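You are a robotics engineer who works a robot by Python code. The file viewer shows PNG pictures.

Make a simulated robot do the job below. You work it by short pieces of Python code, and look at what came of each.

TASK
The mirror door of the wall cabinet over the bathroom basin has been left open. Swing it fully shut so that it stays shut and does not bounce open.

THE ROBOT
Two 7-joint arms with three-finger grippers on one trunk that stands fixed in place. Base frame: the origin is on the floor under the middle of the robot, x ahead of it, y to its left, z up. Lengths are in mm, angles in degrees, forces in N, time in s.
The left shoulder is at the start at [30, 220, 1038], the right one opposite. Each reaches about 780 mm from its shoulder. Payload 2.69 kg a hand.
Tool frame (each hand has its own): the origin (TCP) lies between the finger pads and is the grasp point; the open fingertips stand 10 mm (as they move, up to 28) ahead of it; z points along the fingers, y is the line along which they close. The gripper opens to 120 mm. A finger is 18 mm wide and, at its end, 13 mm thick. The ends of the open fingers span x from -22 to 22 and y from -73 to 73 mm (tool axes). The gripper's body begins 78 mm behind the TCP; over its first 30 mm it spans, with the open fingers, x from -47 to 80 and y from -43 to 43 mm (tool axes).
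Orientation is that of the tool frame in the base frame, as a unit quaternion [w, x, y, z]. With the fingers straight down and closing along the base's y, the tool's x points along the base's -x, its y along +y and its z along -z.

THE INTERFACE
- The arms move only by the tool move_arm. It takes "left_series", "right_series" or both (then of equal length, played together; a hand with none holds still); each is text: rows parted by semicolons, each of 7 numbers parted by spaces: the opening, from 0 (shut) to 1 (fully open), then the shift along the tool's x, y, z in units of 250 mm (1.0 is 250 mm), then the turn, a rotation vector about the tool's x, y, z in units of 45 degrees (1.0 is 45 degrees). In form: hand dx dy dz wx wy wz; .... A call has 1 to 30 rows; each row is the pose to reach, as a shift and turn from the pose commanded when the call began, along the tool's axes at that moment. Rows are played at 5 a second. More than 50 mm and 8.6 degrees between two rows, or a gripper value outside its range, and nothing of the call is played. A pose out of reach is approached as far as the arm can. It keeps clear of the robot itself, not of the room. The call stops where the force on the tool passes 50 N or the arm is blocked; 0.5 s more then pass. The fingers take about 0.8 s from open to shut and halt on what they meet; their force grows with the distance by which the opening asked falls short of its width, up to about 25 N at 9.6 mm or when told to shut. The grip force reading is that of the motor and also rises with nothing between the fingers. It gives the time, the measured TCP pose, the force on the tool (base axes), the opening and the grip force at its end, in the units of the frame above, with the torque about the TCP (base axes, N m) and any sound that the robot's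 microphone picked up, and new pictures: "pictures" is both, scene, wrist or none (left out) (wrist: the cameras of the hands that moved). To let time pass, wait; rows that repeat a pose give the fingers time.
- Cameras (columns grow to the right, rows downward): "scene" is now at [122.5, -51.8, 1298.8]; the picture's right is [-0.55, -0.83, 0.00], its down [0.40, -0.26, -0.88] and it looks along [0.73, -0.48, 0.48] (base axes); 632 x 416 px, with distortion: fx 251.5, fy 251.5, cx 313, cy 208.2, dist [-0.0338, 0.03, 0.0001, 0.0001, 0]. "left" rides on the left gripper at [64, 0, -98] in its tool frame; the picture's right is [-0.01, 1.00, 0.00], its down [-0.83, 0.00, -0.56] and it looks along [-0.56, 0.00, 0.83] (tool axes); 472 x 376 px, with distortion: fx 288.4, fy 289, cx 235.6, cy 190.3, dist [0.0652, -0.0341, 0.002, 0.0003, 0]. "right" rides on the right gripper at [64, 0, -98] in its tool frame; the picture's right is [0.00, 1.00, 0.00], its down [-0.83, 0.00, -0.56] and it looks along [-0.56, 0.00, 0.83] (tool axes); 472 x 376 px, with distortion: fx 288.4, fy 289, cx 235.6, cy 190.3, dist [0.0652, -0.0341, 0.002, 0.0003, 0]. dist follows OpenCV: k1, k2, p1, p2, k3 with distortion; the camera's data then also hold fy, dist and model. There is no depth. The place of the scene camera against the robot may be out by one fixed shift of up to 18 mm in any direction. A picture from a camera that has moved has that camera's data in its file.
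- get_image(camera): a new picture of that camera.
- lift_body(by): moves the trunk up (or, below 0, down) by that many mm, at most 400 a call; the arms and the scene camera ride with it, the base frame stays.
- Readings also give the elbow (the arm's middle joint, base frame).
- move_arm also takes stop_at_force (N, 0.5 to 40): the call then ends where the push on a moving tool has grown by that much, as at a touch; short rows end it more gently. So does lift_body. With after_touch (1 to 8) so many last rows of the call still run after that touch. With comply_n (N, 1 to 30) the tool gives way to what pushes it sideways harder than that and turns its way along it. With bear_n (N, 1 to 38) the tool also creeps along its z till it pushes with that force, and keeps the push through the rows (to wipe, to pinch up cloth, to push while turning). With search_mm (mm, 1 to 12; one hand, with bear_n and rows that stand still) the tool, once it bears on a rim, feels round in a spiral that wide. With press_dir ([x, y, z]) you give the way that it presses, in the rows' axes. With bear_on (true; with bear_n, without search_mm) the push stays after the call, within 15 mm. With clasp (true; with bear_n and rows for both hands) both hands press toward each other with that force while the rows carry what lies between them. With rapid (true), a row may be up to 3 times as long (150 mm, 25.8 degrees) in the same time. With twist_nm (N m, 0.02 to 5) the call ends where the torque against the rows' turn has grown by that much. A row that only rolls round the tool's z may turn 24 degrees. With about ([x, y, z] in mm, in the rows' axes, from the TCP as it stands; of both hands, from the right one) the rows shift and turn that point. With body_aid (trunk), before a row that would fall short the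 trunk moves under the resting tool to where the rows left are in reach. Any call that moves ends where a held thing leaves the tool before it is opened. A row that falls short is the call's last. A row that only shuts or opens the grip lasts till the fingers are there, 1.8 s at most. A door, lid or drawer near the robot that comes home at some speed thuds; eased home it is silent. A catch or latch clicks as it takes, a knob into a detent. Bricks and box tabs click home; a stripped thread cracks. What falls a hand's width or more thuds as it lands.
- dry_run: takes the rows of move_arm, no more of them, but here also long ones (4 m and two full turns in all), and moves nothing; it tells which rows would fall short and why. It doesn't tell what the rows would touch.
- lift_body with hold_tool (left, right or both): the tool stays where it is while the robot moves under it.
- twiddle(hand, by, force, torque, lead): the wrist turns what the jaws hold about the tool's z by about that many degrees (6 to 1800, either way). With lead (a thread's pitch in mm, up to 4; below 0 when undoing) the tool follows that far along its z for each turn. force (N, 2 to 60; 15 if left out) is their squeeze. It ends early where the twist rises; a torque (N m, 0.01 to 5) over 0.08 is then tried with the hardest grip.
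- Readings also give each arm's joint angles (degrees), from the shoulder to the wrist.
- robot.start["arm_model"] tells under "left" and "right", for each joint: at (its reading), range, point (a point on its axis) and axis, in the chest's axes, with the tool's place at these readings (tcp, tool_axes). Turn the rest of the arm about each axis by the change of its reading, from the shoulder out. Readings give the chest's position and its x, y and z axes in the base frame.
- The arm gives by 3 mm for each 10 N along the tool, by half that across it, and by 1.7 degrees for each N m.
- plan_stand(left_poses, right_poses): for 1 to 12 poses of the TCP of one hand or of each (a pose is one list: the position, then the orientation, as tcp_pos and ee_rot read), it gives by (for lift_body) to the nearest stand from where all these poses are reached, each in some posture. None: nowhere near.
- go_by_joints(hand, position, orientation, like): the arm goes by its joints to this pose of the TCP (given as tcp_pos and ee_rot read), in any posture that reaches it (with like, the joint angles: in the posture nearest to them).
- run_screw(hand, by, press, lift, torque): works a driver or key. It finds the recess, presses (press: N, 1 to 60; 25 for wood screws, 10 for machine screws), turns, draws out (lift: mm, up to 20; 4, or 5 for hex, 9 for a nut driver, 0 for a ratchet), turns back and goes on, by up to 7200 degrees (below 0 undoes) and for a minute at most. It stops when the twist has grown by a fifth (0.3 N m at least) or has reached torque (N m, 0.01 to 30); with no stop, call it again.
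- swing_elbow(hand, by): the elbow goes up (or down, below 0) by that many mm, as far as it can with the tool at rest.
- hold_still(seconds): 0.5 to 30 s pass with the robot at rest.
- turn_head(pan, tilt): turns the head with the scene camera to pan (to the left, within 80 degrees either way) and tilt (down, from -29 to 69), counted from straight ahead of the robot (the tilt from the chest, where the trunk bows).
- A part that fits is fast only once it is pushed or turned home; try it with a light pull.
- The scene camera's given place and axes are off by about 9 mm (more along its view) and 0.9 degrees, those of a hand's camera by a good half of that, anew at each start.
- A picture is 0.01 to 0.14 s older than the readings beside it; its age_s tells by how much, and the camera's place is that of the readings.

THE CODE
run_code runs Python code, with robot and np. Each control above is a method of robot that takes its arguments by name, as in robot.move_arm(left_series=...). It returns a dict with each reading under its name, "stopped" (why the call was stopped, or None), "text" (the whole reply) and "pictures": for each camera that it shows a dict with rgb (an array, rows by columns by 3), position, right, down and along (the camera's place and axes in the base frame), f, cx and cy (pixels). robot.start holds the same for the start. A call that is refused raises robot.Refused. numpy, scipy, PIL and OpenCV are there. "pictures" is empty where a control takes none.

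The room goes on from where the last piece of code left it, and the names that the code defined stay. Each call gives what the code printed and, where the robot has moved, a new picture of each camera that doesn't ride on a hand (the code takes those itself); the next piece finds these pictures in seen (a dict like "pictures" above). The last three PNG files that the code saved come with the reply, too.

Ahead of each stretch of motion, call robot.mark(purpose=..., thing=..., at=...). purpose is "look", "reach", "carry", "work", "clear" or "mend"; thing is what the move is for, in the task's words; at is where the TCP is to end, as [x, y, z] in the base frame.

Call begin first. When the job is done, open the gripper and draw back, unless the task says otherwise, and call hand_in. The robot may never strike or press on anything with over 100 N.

Request:
begin()

```text
The code runs in /workdir/runs/start0.
t: 0.0
left_tcp_pos: [336.9, 219.8, 1146.7]
left_ee_rot: [0.001, 0.0, 1.0, 0.0]
left_ft_force: [-0.4, -0.6, 0.1]
left_moment: [0.0, -0.01, -0.03]
left_gripper_width: 119.9
left_grasp_force: 0.2
left_joint angles: [169.6, 38.3, 66.0, 85.4, -44.0, -111.6, 45.7]
left_elbow: [152.5, 379.5, 1249.7]
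right_tcp_pos: [445.9, -221.2, 981.8]
right_ee_rot: [0.002, 0.0, 1.0, 0.0]
right_ft_force: [0.2, -0.3, 0.6]
right_moment: [0.02, -0.01, 0.01]
right_gripper_width: 120.0
right_grasp_force: 0.0
right_joint angles: [158.9, 29.5, 40.0, 86.5, -45.0, -79.4, 32.6]
right_elbow: [208.5, -346.4, 1232.0]
trunk travel left (down, up): [-401.0, 37.0]
chest position: [10.5, -1.4, 1044.8]
chest axes: [[0.956, 0.0, -0.2934], [0.0, 1.0, 0.0], [0.2934, 0.0, 0.956]]
head pan, tilt: [-33.5, -28.6]
at 0 s; pictures: scene
```

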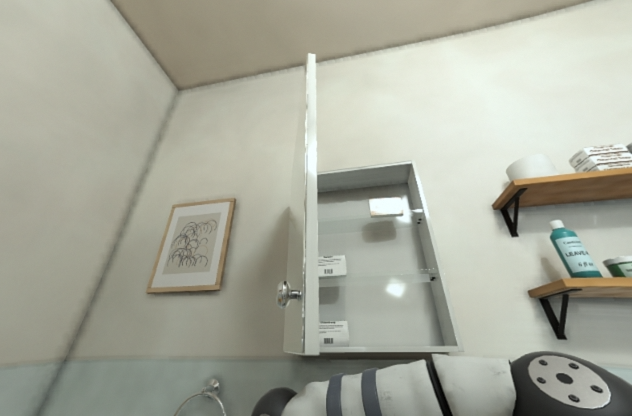

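```python
from PIL import Image
import cv2, json
print({k:(v if k not in('pictures',) else list(v)) for k,v in robot.start.items()})
p=robot.start['pictures']['scene']
print({k:v for k,v in p.items() if k!='rgb'})
def sv(p,name,s=2,box=None):
    im=Image.fromarray(p['rgb'])
    if box: im=im.crop(box)
    im=im.resize((int(im.width*s),int(im.height*s)),Image.BICUBIC); im.save(name)
sv(p,'s0.png',2)
for c in('left','right'):
    r=robot.get_image(camera=c)
    q=r['pictures'][c]; print({k:v for k,v in q.items() if k!='rgb'})
    sv(q,c+'0.png',2)
```

```text
{'stopped': None, 'text': 't: 0.0\nleft_tcp_pos: [336.9, 219.8, 1146.7]\nleft_ee_rot: [0.001, 0.0, 1.0, 0.0]\nleft_ft_force: [-0.4, -0.6, 0.1]\nleft_moment: [0.0, -0.01, -0.03]\nleft_gripper_width: 119.9\nleft_grasp_force: 0.2\nleft_joint angles: [169.6, 38.3, 66.0, 85.4, -44.0, -111.6, 45.7]\nleft_elbow: [152.5, 379.5, 1249.7]\nright_tcp_pos: [445.9, -221.2, 981.8]\nright_ee_rot: [0.002, 0.0, 1.0, 0.0]\nright_ft_force: [0.2, -0.3, 0.6]\nright_moment: [0.02, -0.01, 0.01]\nright_gripper_width: 120.0\nright_grasp_force: 0.0\nright_joint angles: [158.9, 29.5, 40.0, 86.5, -45.0, -79.4, 32.6]\nright_elbow: [208.5, -346.4, 1232.0]\ntrunk travel left (down, up): [-401.0, 37.0]\nchest position: [10.5, -1.4, 1044.8]\nchest axes: [[0.956, 0.0, -0.2934], [0.0, 1.0, 0.0], [0.2934, 0.0, 0.956]]\nhead pan, tilt: [-33.5, -28.6]', 't': 0.0, 'left_tcp_pos': [336.9, 219.8, 1146.7], 'left_ee_rot': [0.001, 0.0, 1.0, 0.0], 'left_ft_force': [-0.4, -0.6, 0.1], 'left_moment': [0.0, -0.01, -0.03], 'left_gripper_width': 119.9, 'left_grasp_force': 0.2, 'left_joint angles': [169.6, 38.3, 66.0, 85.4, -44.0, -111.6, 45.7], 'left_elbow': [152.5, 379.5, 1249.7], 'right_tcp_pos': [445.9, -221.2, 981.8], 'right_ee_rot': [0.002, 0.0, 1.0, 0.0], 'right_ft_force':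 [0.2, -0.3, 0.6], 'right_moment': [0.02, -0.01, 0.01], 'right_gripper_width': 120.0, 'right_grasp_force': 0.0, 'right_joint angles': [158.9, 29.5, 40.0, 86.5, -45.0, -79.4, 32.6], 'right_elbow': [208.5, -346.4, 1232.0], 'trunk travel left (down, up)': [-401.0, 37.0], 'chest position': [10.5, -1.4, 1044.8], 'chest axes': [[0.956, 0.0, -0.2934], [0.0, 1.0, 0.0], [0.2934, 0.0, 0.956]], 'head pan, tilt': [-33.5, -28.6], 'pictures': ['scene', 'right', 'left'], 'arm_model': {'left': {'at': [169.6, 38.27, 65.96, 85.41, -44.0, -111.57, 45.73], 'range': [[-66.0, 170.0], [-23.0, 147.0], [-147.0, 147.0], [2.0, 144.0], [-164.0, 164.0], [-115.0, 115.0], [-172.0, 172.0]], 'point': [[20.0, 154.2, 0.0], [20.0, 220.2, 0.0], [32.4, 274.3, 67.5], [75.5, 380.3, 238.5], [122.5, 342.1, 306.0], [216.2, 220.5, 405.2], [232.4, 220.5, 352.6]], 'axis': [[0.0, -1.0, 0.0], [-0.9836, 0.0, 0.1806], [-0.1418, -0.6193, -0.7722], [0.8527, 0.3198, -0.413], [-0.5125, 0.6652, -0.543], [-0.6837, -0.6987, -0.2108], [-0.2948, 0.0002, 0.9556]], 'slides': [False, False, False, False, False, False, False], 'tcp': [281.1, 220.5, 194.6], 'tool_axes': [[-0.9556, -0.001, -0.2948], [-0.0009, 1.0, -0.0005], [0.2948, -0.0002, -0.9556]]}, 'right': {'at': [158.9, 29.46, 40.04, 86.46, -44.97, -79.43, 32.56], 'range': [[-66.0, 170.0], [-23.0, 147.0], [-147.0, 147.0], [2.0, 144.0], [-164.0, 164.0], [-115.0, 115.0], [-172.0, 172.0]], 'point': [[20.0, -154.2, 0.0], [20.0, -220.2, 0.0], [47.4, -263.2, 71.0], [134.7, -347.6, 237.1], [214.9, -317.0, 266.0], [369.5, -220.3, 278.8], [385.8, -220.4, 226.3]], 'axis': [[0.0, -1.0, 0.0], [0.933, 0.0, -0.36], [0.3135, -0.4918, 0.8124], [-0.4647, 0.6666, 0.5828], [0.8459, 0.5287, 0.0698], [0.5137, -0.8429, 0.1598], [0.296, -0.0007, -0.9552]], 'slides': [False, False, False, False, False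, False, False], 'tcp': [434.8, -220.5, 68.3], 'tool_axes': [[-0.9552, 0.0003, -0.296], [0.0005, 1.0, -0.0006], [0.296, -0.0007, -0.9552]]}}}
{'position': array([ 122.5,  -51.8, 1298.8]), 'right': array([-0.5515, -0.8342,  0.    ]), 'down': array([ 0.3999, -0.2644, -0.8776]), 'along': array([ 0.7321, -0.484 ,  0.4794]), 'f': 251.5, 'cx': 313.0, 'cy': 208.2, 'fy': 251.5, 'dist': array([-0.0338,  0.03  ,  0.0001,  0.0001,  0.    ]), 'model': 'radial', 'age_s': 0.039}
{'position': array([ 272.4,  220.2, 1245.4]), 'right': array([ 0.0039,  1.    , -0.0012]), 'down': array([ 0.8306, -0.0026,  0.5569]), 'along': array([ 0.5569, -0.0032, -0.8307]), 'f': 288.4, 'cx': 235.6, 'cy': 190.3, 'fy': 289.0, 'dist': array([ 0.0652, -0.0341,  0.002 ,  0.0003,  0.    ]), 'model': 'radial', 'age_s': 0.036}
{'position': array([ 381.8, -222. , 1078.9]), 'right': array([-3.6e-03,  1.0e+00,  2.0e-04]), 'down': array([0.8303, 0.0029, 0.5573]), 'along': array([ 0.5573,  0.0022, -0.8303]), 'f': 288.4, 'cx': 235.6, 'cy': 190.3, 'fy': 289.0, 'dist': array([ 0.0652, -0.0341,  0.002 ,  0.0003,  0.    ]), 'model': 'radial', 'age_s': 0.034}
at 0 s; pictures: s0.png, left0.png, right0.png
```

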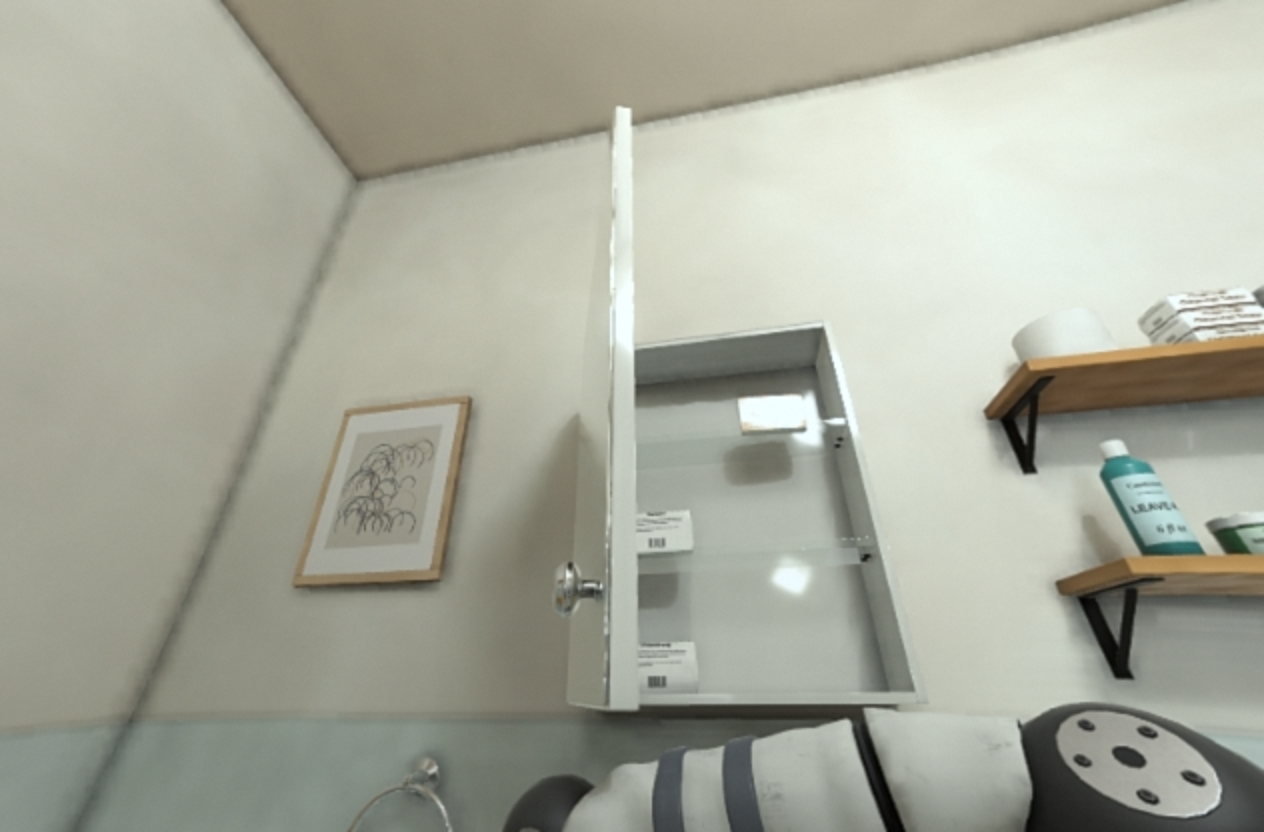

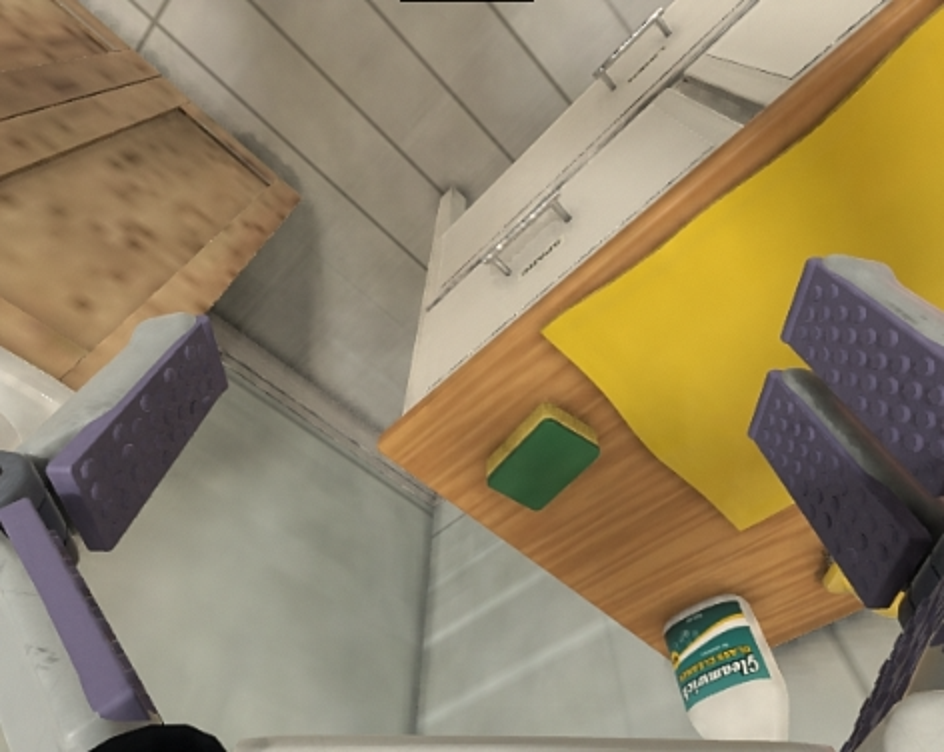

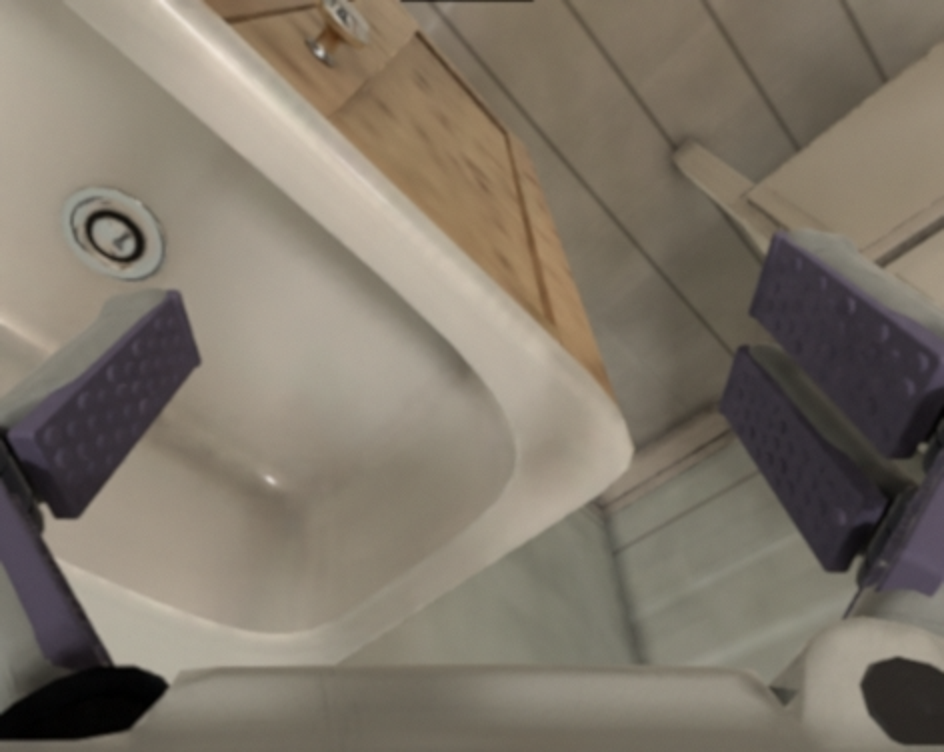

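```python
S0=robot.start['pictures']['scene']
L0=robot.get_image(camera='left')['pictures']['left'];R0=robot.get_image(camera='right')['pictures']['right']
def K(p): return np.array([[p['f'],0,p['cx']],[0,p['fy'],p['cy']],[0,0,1.]])
def ray(p,u,v):
    x,y=cv2.undistortPoints(np.array([[[u,v]]],float),K(p),np.array(p['dist']))[0,0]
    d=x*np.array(p['right'])+y*np.array(p['down'])+np.array(p['along']); return d/np.linalg.norm(d)
def proj(p,X):
    X=np.atleast_2d(np.array(X,float))-p['position']
    c=np.stack([X@p['right'],X@p['down'],X@p['along']],1)
    return cv2.projectPoints(c,np.zeros(3),np.zeros(3),K(p),np.array(p['dist']))[0][:,0]
def hitz(p,u,v,z):
    d=ray(p,u,v); return p['position']+d*(z-p['position'][2])/d[2]
def hitp(p,u,v,n,c):
    d=ray(p,u,v); return p['position']+d*(c-p['position']@n)/(d@n)
np.set_printoptions(precision=3,suppress=True)
for uv in [(356,181),(600,131),(900,69),(1190,2),(222,0)]:
    print(uv,hitz(S0,uv[0]/2,uv[1]/2,2400))
for uv in [(215,310),(380,440),(432,500),(215,345)]:
    print('L',uv,hitz(L0,uv[0]/2,uv[1]/2,0))
for uv in [(600,505),(730,428),(720,403),(635,450)]:
    print('R',uv,hitz(R0,uv[0]/2,uv[1]/2,0))
sv(S0,'a.png',5,(260,230,480,380))
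sv(S0,'b.png',5,(260,40,480,240))
sv(L0,'c.png',5,(80,120,260,290))
```

```text
(356, 181) [1159.527   62.919 2400.   ]
(600, 131) [ 719.565 -376.377 2400.   ]
(900, 69) [ 274.794 -817.154 2400.   ]
(1190, 2) [  -48.01  -1152.037  2400.   ]
(222, 0) [ 895.69   313.928 2400.   ]
L (215, 310) [ 903.003 -393.23     0.   ]
L (380, 440) [1305.099  -39.331    0.   ]
L (432, 500) [1537.687   95.923    0.   ]
L (215, 345) [ 998.994 -417.314    0.   ]
R (600, 505) [1494.977  118.661    0.   ]
R (730, 428) [1237.218  390.141    0.   ]
R (720, 403) [1164.958  349.838    0.   ]
R (635, 450) [1307.198  180.083    0.   ]
at 0 s; pictures: a.png, b.png, c.png
```

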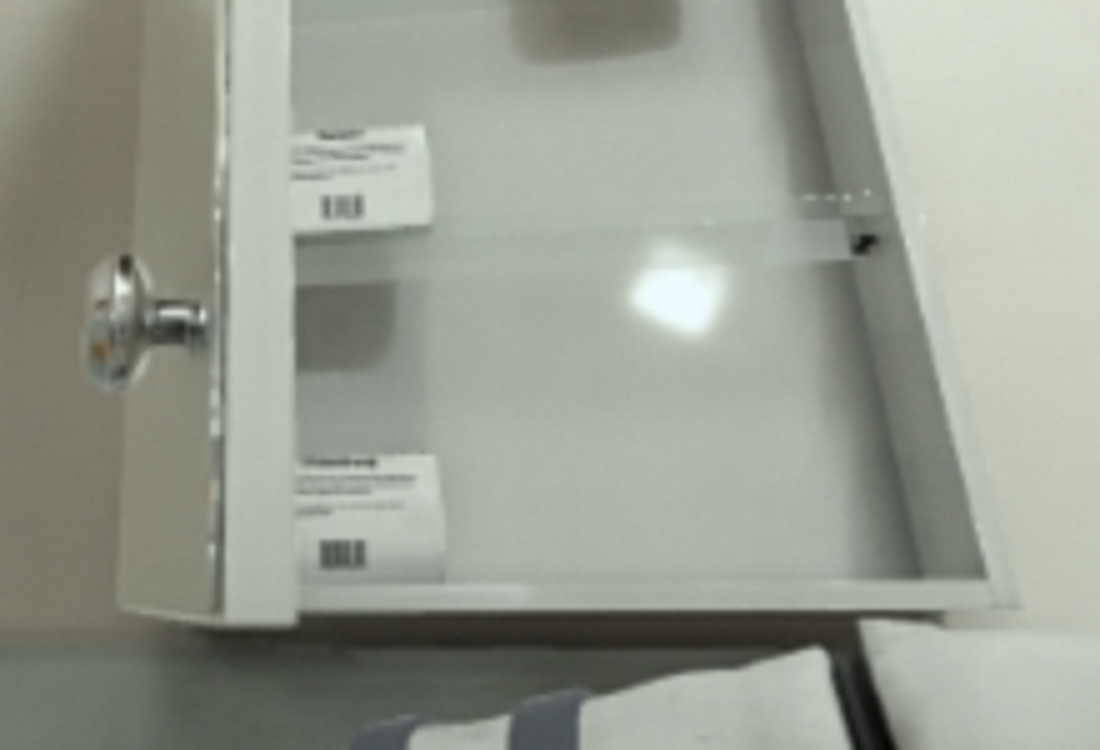

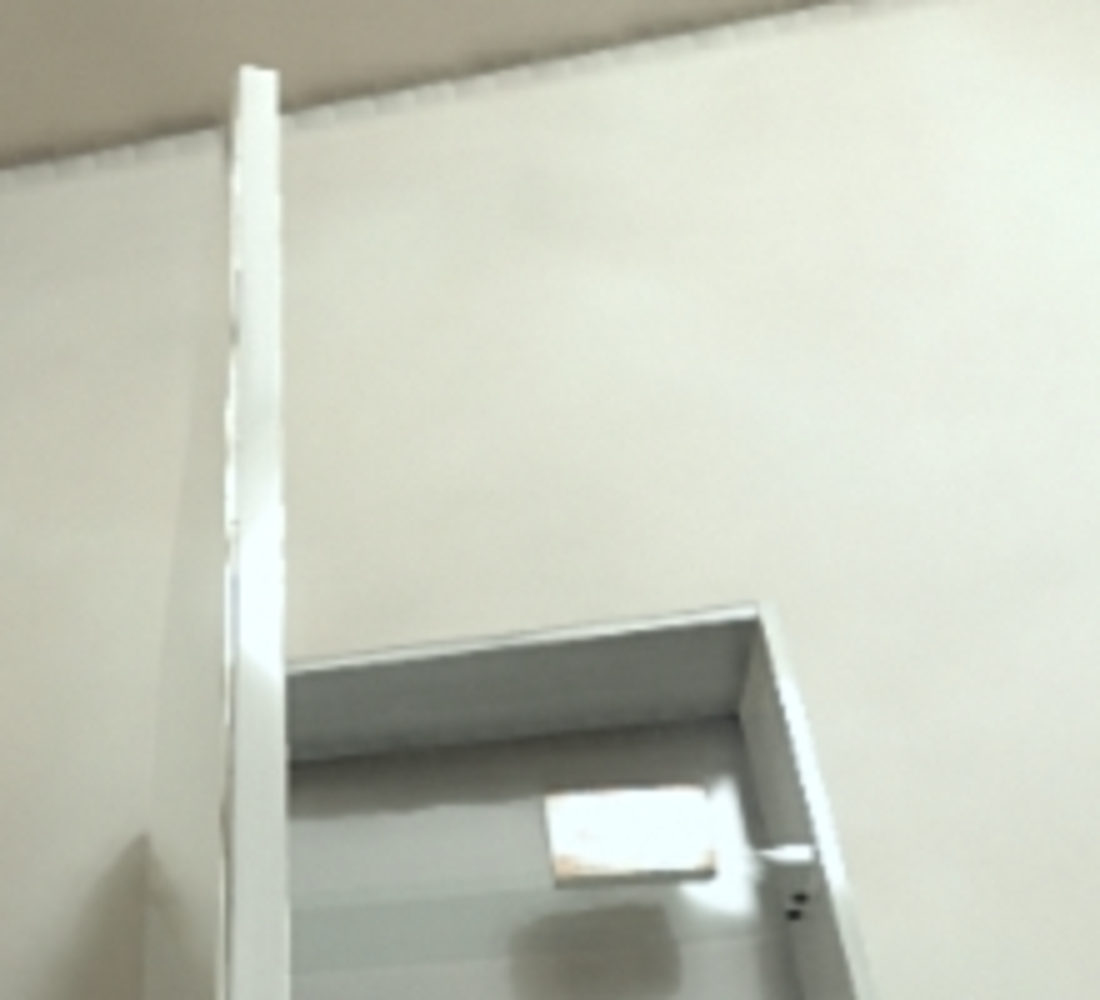

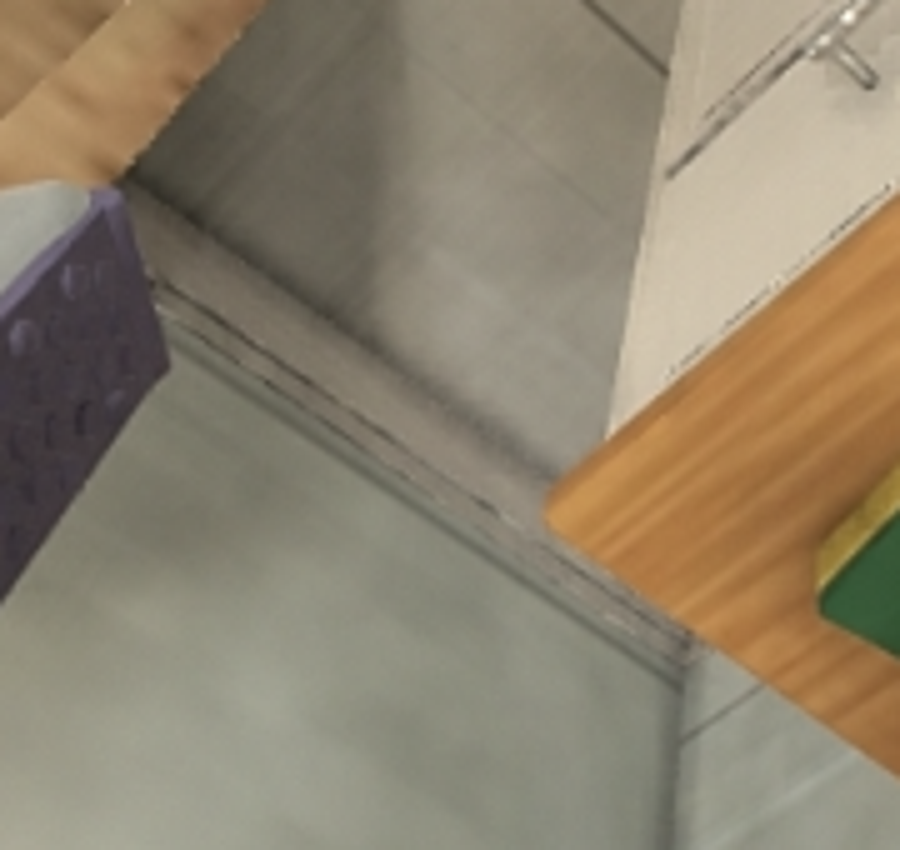

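```python
for uv in [(106,154.4),(190,217.4)]: 
    X=hitz(L0,*uv,0); print(X,(X[0]-X[1])*.7071)
def tri(rs):
    A=np.zeros((3,3));b=np.zeros(3)
    for o,d in rs:
        M=np.eye(3)-np.outer(d,d);A+=M;b+=M@o
    return np.linalg.solve(A,b)
def tri2(rs):
    A=np.zeros((2,2));b=np.zeros(2)
    for o,d in rs:
        d=d[:2]/np.linalg.norm(d[:2]);M=np.eye(2)-np.outer(d,d);A+=M;b+=M@o[:2]
    return np.linalg.solve(A,b)
rs=[(L0['position'],ray(L0,213,320)),(R0['position'],ray(R0,314,310)),(S0['position'],ray(S0,100,280))]
for i,j in[(0,1),(0,2),(1,2)]:
    c=tri2([rs[i],rs[j]]);print(c,(c[0]-c[1])*.7071)
n=np.array([.7071,-.7071,0]);t=np.array([.7071,.7071,0])
W=935
X=hitp(S0,407.6,183,n,W-8);print('back top right inner',X,X@t)
Y=hitz(S0,410.5,163.3,X[2]);print('front top right inner',Y,Y@n,Y@t)
F=Y@n
for nm,uv in dict(tr=(412.5,160.5),br=(464,351.5),hb=(283.5,351.5),ht=(289.5,207),ibr=(458,346)).items():
    Z=hitp(S0,*uv,n,F);print(nm,Z,Z@t)
Zt=hitp(S0,412.5,160.5,n,F)[2]
for uv in[(308,53),(315.7,54)]:
    Z=hitz(S0,*uv,Zt);print('door top',Z,Z@n,Z@t)
```

```text
[ 899.845 -399.436    0.   ] 918.7211074497575
[1286.581  -37.667    0.   ] 936.3755952460352
[1486.845  112.787] 971.5962549534161
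[1522.03   109.675] 998.6762845109387
[1448.613  101.204] 952.7529348139881
back top right inner [ 560.053 -750.936 1812.592] -134.97363620793095
front top right inner [ 481.826 -666.188 1812.592] 811.7607194820168 -130.36288791142564
tr [ 476.12  -671.894 1822.796] -138.43222984751824
br [ 468.114 -679.9   1285.045] -149.7533001794116
hb [ 761.813 -386.201 1283.465] 265.59487129143565
ht [ 764.04  -383.974 1695.661] 268.7449495807195
ibr [ 474.779 -673.235 1295.566] -140.32827623233288
door top [ 374.962 -206.393 1822.796] 411.076619492409 119.19527599139077
door top [ 367.94  -220.687 1822.796] 416.21814937504524 104.12202563096291
at 0 s; pictures: none, as the robot has not moved
```

```python
from scipy.spatial.transform import Rotation as Rot, Slerp
from scipy.optimize import least_squares
AM=robot.start['arm_model']['right']
CP=np.array(robot.start['chest position']);CA=np.array(robot.start['chest axes']).T
q0=np.array(AM['at']);RG=np.array(AM['range']);PT=np.array(AM['point']);AX=np.array(AM['axis']);AX/=np.linalg.norm(AX,axis=1)[:,None]
TA=np.array(AM['tool_axes'])
print(CA@TA, CA@TA.T)
def fk(q):
    R=np.eye(3);p=np.zeros(3);pts=[]
    for i in range(7):
        pts.append(R@PT[i]+p)
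        Ri=Rot.from_rotvec(AX[i]*np.radians(q[i]-q0[i])).as_matrix()
        p=R@(PT[i]-Ri@PT[i])+p;R=R@Ri
    tcp=R@np.array(AM['tcp'])+p
    return CP+CA@tcp, CA@R@TA.T, (CP+np.array(pts)@CA.T)
print(fk(q0))
print(fk([0,0,0,2,0,0,0]));print(fk([0,0,0,90,0,0,0]));print(fk([90,0,0,90,0,0,0]))
```

```text
[[-0.826  0.    -0.563]
 [ 0.001  1.    -0.001]
 [ 0.563 -0.001 -0.826]] [[-1.     0.     0.003]
 [ 0.     1.    -0.001]
 [-0.003 -0.001 -1.   ]]
(array([ 446.208, -221.9  ,  982.524]), array([[-1.   ,  0.   ,  0.003],
       [ 0.   ,  1.   , -0.001],
       [-0.003, -0.001, -1.   ]]), array([[  29.62 , -155.6  , 1038.932],
       [  29.62 , -221.6  , 1038.932],
       [  76.646, -264.6  , 1098.769],
       [ 208.838, -349.   , 1231.947],
       [ 293.989, -318.4  , 1236.044],
       [ 445.542, -221.7  , 1202.921],
       [ 445.721, -221.8  , 1147.949]]))
(array([-215.767, -221.568,  297.136]), array([[-0.945,  0.   , -0.327],
       [ 0.   ,  1.   ,  0.   ],
       [ 0.327,  0.   , -0.945]]), array([[  29.62 , -155.6  , 1038.932],
       [  29.62 , -221.6  , 1038.932],
       [   3.971, -221.611,  955.368],
       [ -82.848, -221.614,  768.827],
       [ -84.188, -221.634,  678.262],
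       [-143.821, -221.555,  505.461],
       [-161.78 , -221.613,  453.504]]))
(array([-558.89 , -221.595,  885.204]), array([[ 0.293,  0.   , -0.956],
       [ 0.   ,  1.   ,  0.   ],
       [ 0.956, -0.   ,  0.293]]), array([[  29.62 , -155.6  , 1038.932],
       [  29.62 , -221.6  , 1038.932],
       [   3.971, -221.611,  955.368],
       [ -82.848, -221.614,  768.827],
       [-173.404, -221.635,  767.006],
       [-348.182, -221.568,  820.572],
       [-400.733, -221.629,  836.707]]))
(array([ 183.348, -221.595,  450.422]), array([[-0.956,  0.   , -0.293],
       [ 0.   ,  1.   ,  0.   ],
       [ 0.293,  0.   , -0.956]]), array([[  29.62 , -155.6  , 1038.932],
       [  29.62 , -221.6  , 1038.932],
       [ 113.184, -221.611, 1013.283],
       [ 299.725, -221.614,  926.464],
       [ 301.546, -221.635,  835.908],
       [ 247.98 , -221.568,  661.13 ],
       [ 231.845, -221.629,  608.579]]))
at 0 s; pictures: none, as the robot has not moved
```

```python
for nm,uv in dict(lowshelf_back=(529,293),bracket=(563,339),ring=(213,385)).items():
    Z=hitp(S0,*uv,n,940);print(nm,Z,Z@t)
Z=hitz(S0,564,285,hitp(S0,529,296,n,940)[2]);print('shelf front',Z,Z@n,Z@t)
def Rtool(head,pitch,roll):
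    h,p=np.radians([head,pitch])
    z=np.array([np.cos(h)*np.cos(p),np.sin(h)*np.cos(p),np.sin(p)])
    y=np.array([-np.sin(h),np.cos(h),0]);x=np.cross(y,z)
    return np.stack([x,y,z],1)@Rot.from_euler('z',roll,degrees=True).as_matrix()
print(Rtool(0,-90,0),Rtool(-90,0,-90))
def ik(P,R,qs,w=0.02):
    def f(q):
        p,r,_=fk(q)
        return np.r_[p-P,np.degrees(Rot.from_matrix(r@R.T).as_rotvec())*4,w*(q-qs)]
    s=least_squares(f,np.clip(qs,RG[:,0]+1.1,RG[:,1]-1.1),bounds=(RG[:,0]+1,RG[:,1]-1))
    return s.x,np.linalg.norm(s.fun[:6])
H=np.array([758,-390,0.]);DW=420
def um(a):
    b=np.radians(225-a);u=np.array([np.cos(b),np.sin(b),0]);m=np.array([u[1],-u[0],0]);return u,m
print(um(71))
def q2R(q): return Rot.from_quat([q[1],q[2],q[3],q[0]]).as_matrix()
P0=np.array(robot.start['right_tcp_pos']);RR0=q2R(robot.start['right_ee_rot'])
def rows(poses,Pc,Rc):
    out=[]
    for g,P,R in poses:
        d=Rc.T@(P-Pc)/250;w=np.degrees(Rot.from_matrix(Rc.T@R).as_rotvec())/45
        out.append(' '.join('%.4f'%v for v in [g,*d,*w]))
    return '; '.join(out)
u,m=um(71)
Ppre=H+u*400+m*75+[0,0,1310]
print(Ppre)
for hd,pt,rl in [(-45,30,0),(-45,30,-45),(-45,30,-90),(-45,10,-90),(-45,10,-45),(-40,50,0),(-40,50,-45),(-35,20,-45),(-35,20,0),(-55,40,-45)]:
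    R1=Rtool(hd,pt,rl);sl=Slerp([0,1],Rot.from_matrix([RR0,R1]));q=q0.copy();em=0
    for s in np.linspace(0,1,16)[1:]:
        q,e=ik(P0+(Ppre-P0)*s,sl(s).as_matrix(),q);em=max(em,e)
    print(hd,pt,rl,'err',round(em,1),q.round(),fk(q)[2][[3,5]].round().tolist())
    r=robot.dry_run(right_series=rows([(0,P0+(Ppre-P0)*s,sl(s).as_matrix()) for s in np.linspace(0,1,21)[1:]],P0,RR0))
    print('   ',r['text'])
```

```text
lowshelf_back [ 390.421 -938.953 1423.224] -387.86692497094367
bracket [ 369.591 -959.782 1314.659] -417.3241169696624
ring [1030.429 -298.945 1193.723] 517.232557775803
shelf front [ 290.104 -823.974 1415.49 ] 787.7647786052675 -377.4994873805062
[[-1.  0.  0.]
 [ 0.  1.  0.]
 [-0.  0. -1.]] [[-1.  0.  0.]
 [-0.  0. -1.]
 [-0. -1.  0.]]
(array([-0.899,  0.438,  0.   ]), array([0.438, 0.899, 0.   ]))
[ 431.36  -147.242 1310.   ]
-45 30 0 err 22.4 [ 169.    9.   56.  106. -143. -114.  102.] [[181.0, -244.0, 1289.0], [307.0, -19.0, 1209.0]]
    right hand would fall short: row 18, 19, 20 (row 18: joint 1, 6 at its end (1 is at the shoulder); short by 6.0 mm and 2.0 degrees; another posture of the arm reaches the last pose; with body_aid the robot looks for a place from which the rows are in reach)
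-45 30 -45 err 22.4 [ 169.    9.   56.  106. -143. -114.   57.] [[181.0, -244.0, 1289.0], [307.0, -19.0, 1209.0]]
    right hand would fall short: row 17, 18, 19, 20 (row 17: joint 1, 6 at its end (1 is at the shoulder); short by 15.0 mm and 5.0 degrees; another posture of the arm reaches the last pose; with body_aid the robot looks for a place from which the rows are in reach)
-45 30 -90 err 25.7 [ 169.    9.   56.  106. -143. -114.   12.] [[181.0, -244.0, 1289.0], [307.0, -19.0, 1209.0]]
    right hand would fall short: row 15, 16, 17, 18, 19, 20 (row 15: joint 1, 6 at its end (1 is at the shoulder); short by 8.0 mm and 3.0 degrees; another posture of the arm reaches the last pose; with body_aid the robot looks for a place from which the rows are in reach)
-45 10 -90 err 13.5 [ 169.   10.   68.   97. -127. -114.    5.] [[176.0, -245.0, 1291.0], [284.0, 3.0, 1274.0]]
    right hand would fall short: row 17, 18, 19, 20 (row 17: joint 1, 6 at its end (1 is at the shoulder); short by 9.0 mm and 3.0 degrees; another posture of the arm reaches the last pose; with body_aid the robot looks for a place from which the rows are in reach)
-45 10 -45 err 11.6 [ 169.   10.   68.   97. -127. -114.   50.] [[176.0, -245.0, 1291.0], [284.0, 3.0, 1274.0]]
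    right hand would fall short: row 20 (row 20: joint 1, 6 at its end (1 is at the shoulder); short by 17.0 mm and 5.0 degrees; another posture of the arm reaches the last pose; with body_aid the robot looks for a place from which the rows are in reach)
-40 50 0 err 30.0 [ 169.    9.   44.  111. -163. -114.  110.] [[184.0, -250.0, 1286.0], [331.0, -61.0, 1160.0]]
    right hand would fall short: row 17, 18, 19, 20 (row 17: joint 1, 6 at its end (1 is at the shoulder); short by 6.0 mm and 3.0 degrees; another posture of the arm reaches the last pose; with body_aid the robot looks for a place from which the rows are in reach)
-40 50 -45 err 30.1 [ 169.    9.   44.  111. -163. -114.   65.] [[184.0, -250.0, 1286.0], [331.0, -61.0, 1160.0]]
    right hand would fall short: row 16, 17, 18, 19, 20 (row 16: joint 1, 6 at its end (1 is at the shoulder); short by 17.0 mm and 7.0 degrees; another posture of the arm reaches the last pose; with body_aid the robot looks for a place from which the rows are in reach)
-35 20 -45 err 0.0 [ 169.   16.   67.  112. -139. -113.   55.] [[174.0, -279.0, 1287.0], [262.0, -29.0, 1235.0]]
    every row is in reach
-35 20 0 err 0.0 [ 169.   16.   67.  112. -139. -113.  100.] [[174.0, -279.0, 1287.0], [262.0, -28.0, 1235.0]]
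    every row is in reach
-55 40 -45 err 36.3 [ 169.   -8.   37.   92. -135. -114.   65.] [[184.0, -162.0, 1280.0], [372.0, -1.0, 1172.0]]
    right hand would fall short: row 15, 16, 17, 18, 19, 20 (row 15: joint 1, 6 at its end (1 is at the shoulder); short by 12.0 mm and 5.0 degrees; another posture of the arm reaches the last pose; with body_aid the robot looks for a place from which the rows are in reach)
at 0 s; pictures: scene
```

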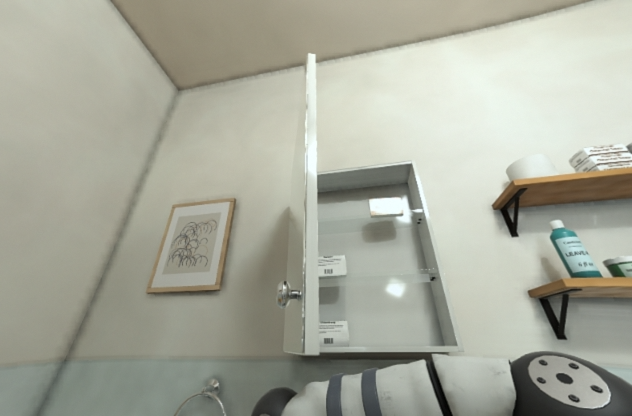

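```python
pts=fk(q0)[2]
print(proj(S0,pts[[3,4,5]]))
for uv,i in [((565,351),3),((432,357),4),((375,367),None),((310,381),None),((280,387),5)]:
    d=ray(S0,*uv);o=S0['position']
    cand=[pts[i]] if i else [pts[4]+(pts[5]-pts[4])*s for s in np.linspace(0,1,30)]
    print(uv,min(np.linalg.norm(np.cross(c-o,d)) for c in cand))
u,m=um(71)
for uv in [(281,294),(301,294),(281,281),(281,308)]:
    d=ray(S0,*uv);X=S0['position']+d*325/np.linalg.norm(d[:2]);print('knob',X,(X-H)@u,(X-H)@m)
def pose_at(a,hd,pt,rl,gap=0,r=380,z=1312):
    u,m=um(a);R=Rtool(hd,pt,rl)
    tip=H+u*r+[0,0,z]
    ext=max(-(R@np.array(c))@m for c in[(9,-13,0),(-9,-13,0),(22,13,0),(-22,13,0),(22,0,0),(-22,0,0)])
    return tip+m*(ext+gap)-R[:,2]*27,R
H=np.array([757,-392,0.])
for h0,pt,h1,h2 in [(-40,10,-25,-15),(-40,0,-25,-15),(-45,0,-25,-15),(-42,20,-25,-15),(-42,-10,-25,-15),(-42,10,-35,-30),(-42,10,-20,0),(-38,30,-25,-15)]:
    Pp,Rp=pose_at(71,h0+4,pt,0,gap=40)
    sl=Slerp([0,1],Rot.from_matrix([RR0,Rp]))
    W0=P0-RR0[:,2]*220;W1=Pp-Rp[:,2]*220
    ps=[]
    for s in np.linspace(0,1,15)[1:]:
        R=sl(s).as_matrix();Wp=W0+(W1-W0)*s+[0,0,-70*np.sin(np.pi*s)]
        ps.append((0,Wp+R[:,2]*220,R))
    for a in np.linspace(71,0,15):
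        ps.append((0,*pose_at(a,np.interp(a,[0,45,71],[h2,h1,h0]),pt,0)))
    print(h0,pt,h1,h2,robot.dry_run(right_series=rows(ps,P0,RR0))['text'])
print(robot.dry_run(right_series=rows(ps,P0,RR0)).keys())
```

```text
[[623.565 474.536]
 [456.013 425.402]
 [279.626 444.989]]
(565, 351) 63.84184720518644
(432, 357) 52.11574065660952
(375, 367) 52.813663309621944
(310, 381) 51.167098334098156
(280, 387) 50.92045299867245
knob [ 413.408 -196.704 1354.173] 394.4520641277605 22.674040867905617
knob [ 401.554 -218.394 1354.568] 395.598215897817 -2.0174743117634684
knob [ 413.821 -195.872 1370.027] 394.4456365770404 23.602940382907008
knob [ 412.983 -197.556 1337.88 ] 394.4614024096137 21.72241356700569
-40 10 -25 -15 right hand would fall short: row 15, 16 (row 15: joint 1, 6 at its end (1 is at the shoulder); short by 28.0 mm and 3.0 degrees; another posture of the arm reaches the last pose; with body_aid the robot looks for a place from which the rows are in reach)
-40 0 -25 -15 right hand would fall short: row 15, 16, 17 (row 15: joint 1, 6 at its end (1 is at the shoulder); short by 20.0 mm and 2.0 degrees; another posture of the arm reaches the last pose; with body_aid the robot looks for a place from which the rows are in reach)
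-45 0 -25 -15 right hand would fall short: row 14, 15, 16, 17, 18 (row 14: joint 1, 6 at its end (1 is at the shoulder); short by 5.0 mm and 1.0 degrees; another posture of the arm reaches the last pose; with body_aid the robot looks for a place from which the rows are in reach)
-42 20 -25 -15 right hand would fall short: row 14, 15, 16, 17 (row 14: joint 1, 6 at its end (1 is at the shoulder); short by 10.0 mm and 2.0 degrees; another posture of the arm reaches the last pose; with body_aid the robot looks for a place from which the rows are in reach)
-42 -10 -25 -15 right hand would fall short: row 15, 16, 17, 18 (row 15: joint 1, 6 at its end (1 is at the shoulder); short by 28.0 mm and 3.0 degrees; another posture of the arm reaches the last pose; with body_aid the robot looks for a place from which the rows are in reach)
-42 10 -35 -30 right hand would fall short: row 15, 16, 17, 18, 19 (row 15: joint 1, 6 at its end (1 is at the shoulder); short by 38.0 mm and 4.0 degrees; another posture of the arm reaches the last pose; with body_aid the robot looks for a place from which the rows are in reach)
-42 10 -20 0 right hand would fall short: row 15, 16 (row 15: joint 1, 6 at its end (1 is at the shoulder); short by 38.0 mm and 4.0 degrees; another posture of the arm reaches the last pose; with body_aid the robot looks for a place from which the rows are in reach)
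-38 30 -25 -15 right hand would fall short: row 14, 15, 16, 17, 18, 19, 20, 21, 22, 23, 24, 25, 26, 27, 28, 29 (row 14: joint 1, 6 at its end (1 is at the shoulder); short by 9.0 mm and 2.0 degrees; another posture of the arm reaches the last pose; with body_aid the robot looks for a place from which the rows are in reach)
dict_keys(['stopped', 'text', 'right hand would fall short', 'pictures'])
at 0 s; pictures: scene
```

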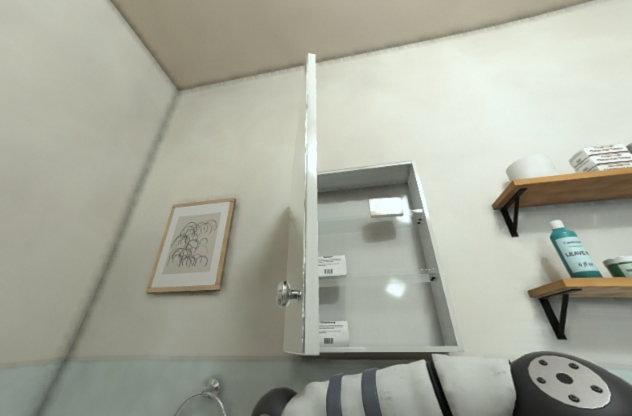

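```python
rng=np.random.default_rng(0)
def allik(P,R,N=40):
    out=[]
    mid=RG.mean(1);half=(RG[:,1]-RG[:,0])/2
    for k in range(N):
        qs=RG[:,0]+rng.random(7)*(RG[:,1]-RG[:,0])
        def f(q):
            p,r,_=fk(q)
            return np.r_[p-P,np.degrees(Rot.from_matrix(r@R.T).as_rotvec())*4,2*((q-mid)/half)**5]
        s=least_squares(f,qs,bounds=(RG[:,0],RG[:,1]),max_nfev=60)
        if np.linalg.norm(s.fun[:6])<1 and all(np.abs(s.x-o).max()>25 for o in out): out.append(s.x)
    return out
for hd,pt in [(-30,10),(-50,20),(-70,40),(-90,55)]:
    P,R=pose_at(71,hd,pt,0,gap=10)
    print(hd,pt)
    for q in allik(P,R,25):
        print('  ',q.round(),'margin',np.minimum(q-RG[:,0],RG[:,1]-q).min().round(),fk(q)[2][[3,5]].round().tolist())
```

```text
-30 10
   [165.  32.  83. 121.  44. 115. -92.] margin 0.0 [[173.0, -350.0, 1259.0], [215.0, -83.0, 1269.0]]
   [ 166.   31.   82.  121. -135. -114.   89.] margin 1.0 [[170.0, -349.0, 1262.0], [215.0, -83.0, 1269.0]]
-50 20
   [  97.   -4.  142.  110.  116. -107.   10.] margin 5.0 [[319.0, -184.0, 1012.0], [276.0, -27.0, 1227.0]]
   [ 101.   -0.  138.  110.  -60.  111. -168.] margin 4.0 [[321.0, -202.0, 1027.0], [276.0, -27.0, 1227.0]]
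-70 40
   [  95.    8.  127.  101.  -78.  100. -161.] margin 11.0 [[318.0, -242.0, 996.0], [361.0, -26.0, 1153.0]]
   [ 94.   7. 129. 101. 100. -98.  19.] margin 17.0 [[317.0, -236.0, 988.0], [361.0, -26.0, 1153.0]]
-90 55
   [  94.   15.  122.   91.  -92.   95. -161.] margin 11.0 [[313.0, -273.0, 988.0], [427.0, -60.0, 1109.0]]
at 0 s; pictures: none, as the robot has not moved
```

```python
qg=np.array([95,8,127,101,-78,100,19.])
def boxd(X,a):
    u,m=um(a);d=X-H
    c=np.stack([d@u,d@m,d[:,2]],1)
    lo=np.array([0,-20,1280]);hi=np.array([425,0,1825])
    return np.linalg.norm(np.maximum(0,np.maximum(lo-c,c-hi)),axis=1)
def spheres(q,openw=73):
    p,R,pts=fk(q);S=[]
    for a,b,r in[(pts[1],pts[3],60),(pts[3],pts[4],58),(pts[4],pts[5],53),(pts[5],p-R[:,2]*115,52)]:
        S+=[(*(a+(b-a)*s),r) for s in np.linspace(0,1,8)]
    S+=[(*(p+R@[64,0,-105]),32)]
    S+=[(*(p+R@[x,y*(openw-8),z]),10) for x in(-13,13) for y in(-1,1) for z in(-40,-15,5)]
    return np.array(S)
def report(qa,qb):
    A,B=fk(qa)[0],fk(qb)[0]
    for s in np.linspace(0,1,11):
        q=qa+(qb-qa)*s;p,R,pts=fk(q);S=spheres(q)
        k=np.clip((p-A)@(B-A)/((B-A)@(B-A)),0,1)
        dl=np.linalg.norm(S[:,:3]-np.c_[np.full(len(S),337),np.full(len(S),220),np.clip(S[:,2],1147,1367)],axis=1)-S[:,3]-75
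        print(round(s,1),p.round(),R[:,2].round(2),'el',pts[3].round(),'wr',pts[5].round(),'dev',round(np.linalg.norm(p-A-k*(B-A))),'door',round((boxd(S[:,:3],71)-S[:,3]).min()),'left',round(dl.min()))
for hd,pt,gap in [(-80,55,90),(-60,60,100),(-45,70,100)]:
    P,R=pose_at(71,hd,pt,180,gap=gap)
    q,e=ik(P,R,qg);print(hd,pt,q.round(),e);report(q0,q)
sv(R0,'a.png',3,(130,0,400,340));sv(L0,'b.png',4,(0,0,200,260))
```

```text
-80 55 [ 99.   2. 117.  75. -88.  97.  30.] 0.007774646864836016
0.0 [ 446. -222.  983.] [ 0. -0. -1.] el [ 209. -349. 1232.] wr [ 446. -222. 1203.] dev 0 door 15 left 323
0.1 [ 508. -141.  981.] [ 0.25  0.18 -0.95] el [ 231. -334. 1219.] wr [ 452. -181. 1190.] dev 97 door 20 left 272
0.2 [ 549.  -50. 1001.] [ 0.43  0.42 -0.8 ] el [ 251. -319. 1203.] wr [ 454. -142. 1177.] dev 184 door 29 left 215
0.3 [ 568.   37. 1042.] [ 0.52  0.65 -0.56] el [ 270. -304. 1185.] wr [ 454. -107. 1165.] dev 250 door 40 left 157
0.4 [ 565.  106. 1101.] [ 0.52  0.82 -0.24] el [ 286. -289. 1164.] wr [ 451.  -75. 1154.] dev 288 door 53 left 107
0.5 [ 548.  146. 1172.] [0.46 0.88 0.13] el [ 299. -274. 1141.] wr [ 446.  -47. 1144.] dev 293 door 73 left 75
0.6 [ 525.  149. 1244.] [0.38 0.79 0.49] el [ 309. -260. 1117.] wr [ 441.  -25. 1136.] dev 270 door 95 left 55
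0.7 [ 503.  115. 1302.] [0.3  0.55 0.78] el [ 316. -246. 1091.] wr [ 438.   -7. 1130.] dev 228 door 118 left 53
0.8 [ 486.   51. 1334.] [0.23 0.21 0.95] el [ 321. -232. 1065.] wr [ 436.    5. 1124.] dev 168 door 142 left 62
0.9 [ 474.  -30. 1331.] [ 0.17 -0.19  0.97] el [ 322. -219. 1038.] wr [ 436.   13. 1118.] dev 90 door 143 left 92
1.0 [ 462. -109. 1290.] [ 0.1  -0.56  0.82] el [ 320. -207. 1011.] wr [ 440.   15. 1109.] dev 0 door 66 left 104
-60 60 [ 96.   9. 117.  90. -82.  88.  40.] 0.005073582931256861
0.0 [ 446. -222.  983.] [ 0. -0. -1.] el [ 209. -349. 1232.] wr [ 446. -222. 1203.] dev 0 door 15 left 323
0.1 [ 497. -142.  972.] [ 0.21  0.18 -0.96] el [ 231. -337. 1217.] wr [ 450. -182. 1183.] dev 93 door 26 left 272
0.2 [529. -53. 980.] [ 0.36  0.41 -0.84] el [ 252. -325. 1199.] wr [ 450. -145. 1165.] dev 177 door 39 left 215
0.3 [ 541.   32. 1010.] [ 0.43  0.65 -0.63] el [ 270. -314. 1179.] wr [ 446. -111. 1148.] dev 244 door 52 left 154
0.4 [ 537.  102. 1059.] [ 0.44  0.83 -0.34] el [ 285. -302. 1156.] wr [ 439.  -81. 1134.] dev 287 door 67 left 97
0.5 [ 521.  145. 1124.] [0.41 0.91 0.01] el [ 298. -291. 1131.] wr [ 431.  -56. 1122.] dev 299 door 87 left 58
0.6 [ 502.  154. 1194.] [0.36 0.86 0.36] el [ 308. -281. 1105.] wr [ 422.  -36. 1114.] dev 278 door 110 left 39
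0.7 [ 485.  126. 1258.] [0.32 0.66 0.68] el [ 315. -270. 1078.] wr [ 415.  -21. 1109.] dev 233 door 132 left 36
0.8 [ 474.   65. 1301.] [0.29 0.35 0.89] el [ 319. -260. 1050.] wr [ 409.  -11. 1105.] dev 171 door 155 left 49
0.9 [ 468.  -16. 1313.] [ 0.28 -0.04  0.96] el [ 320. -251. 1022.] wr [ 406.   -7. 1102.] dev 92 door 140 left 84
1.0 [ 462. -105. 1289.] [ 0.25 -0.43  0.87] el [ 318. -242.  993.] wr [ 407.   -9. 1098.] dev 0 door 57 left 117
-45 70 [ 94.  19. 114.  97. -82.  79.  57.] 0.007677104813903805
0.0 [ 446. -222.  983.] [ 0. -0. -1.] el [ 209. -349. 1232.] wr [ 446. -222. 1203.] dev 0 door 15 left 323
0.1 [ 491. -149.  967.] [ 0.19  0.18 -0.97] el [ 230. -342. 1215.] wr [ 449. -188. 1180.] dev 86 door 30 left 278
0.2 [521. -69. 970.] [ 0.33  0.4  -0.86] el [ 249. -335. 1195.] wr [ 449. -157. 1158.] dev 165 door 46 left 227
0.3 [535.   8. 993.] [ 0.41  0.62 -0.67] el [ 266. -329. 1174.] wr [ 445. -129. 1140.] dev 229 door 64 left 174
0.4 [ 535.   72. 1035.] [ 0.44  0.8  -0.4 ] el [ 281. -322. 1151.] wr [ 439. -105. 1124.] dev 271 door 79 left 122
0.5 [ 526.  113. 1093.] [ 0.43  0.9  -0.08] el [ 292. -316. 1126.] wr [ 432.  -85. 1112.] dev 286 door 98 left 82
0.6 [ 511.  124. 1158.] [0.39 0.88 0.26] el [ 302. -311. 1100.] wr [ 424.  -70. 1102.] dev 271 door 119 left 70
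0.7 [ 497.  103. 1221.] [0.36 0.74 0.57] el [ 308. -306. 1072.] wr [ 418.  -60. 1095.] dev 227 door 141 left 67
0.8 [ 484.   50. 1269.] [0.33 0.48 0.82] el [ 311. -301. 1045.] wr [ 412.  -54. 1089.] dev 165 door 161 left 80
0.9 [ 473.  -25. 1293.] [0.29 0.13 0.95] el [ 311. -297. 1016.] wr [ 409.  -54. 1085.] dev 88 door 123 left 114
1.0 [ 461. -112. 1287.] [ 0.24 -0.24  0.94] el [ 309. -293.  988.] wr [ 408.  -59. 1080.] dev 0 door 46 left 163
at 0 s; pictures: a.png, b.png
```

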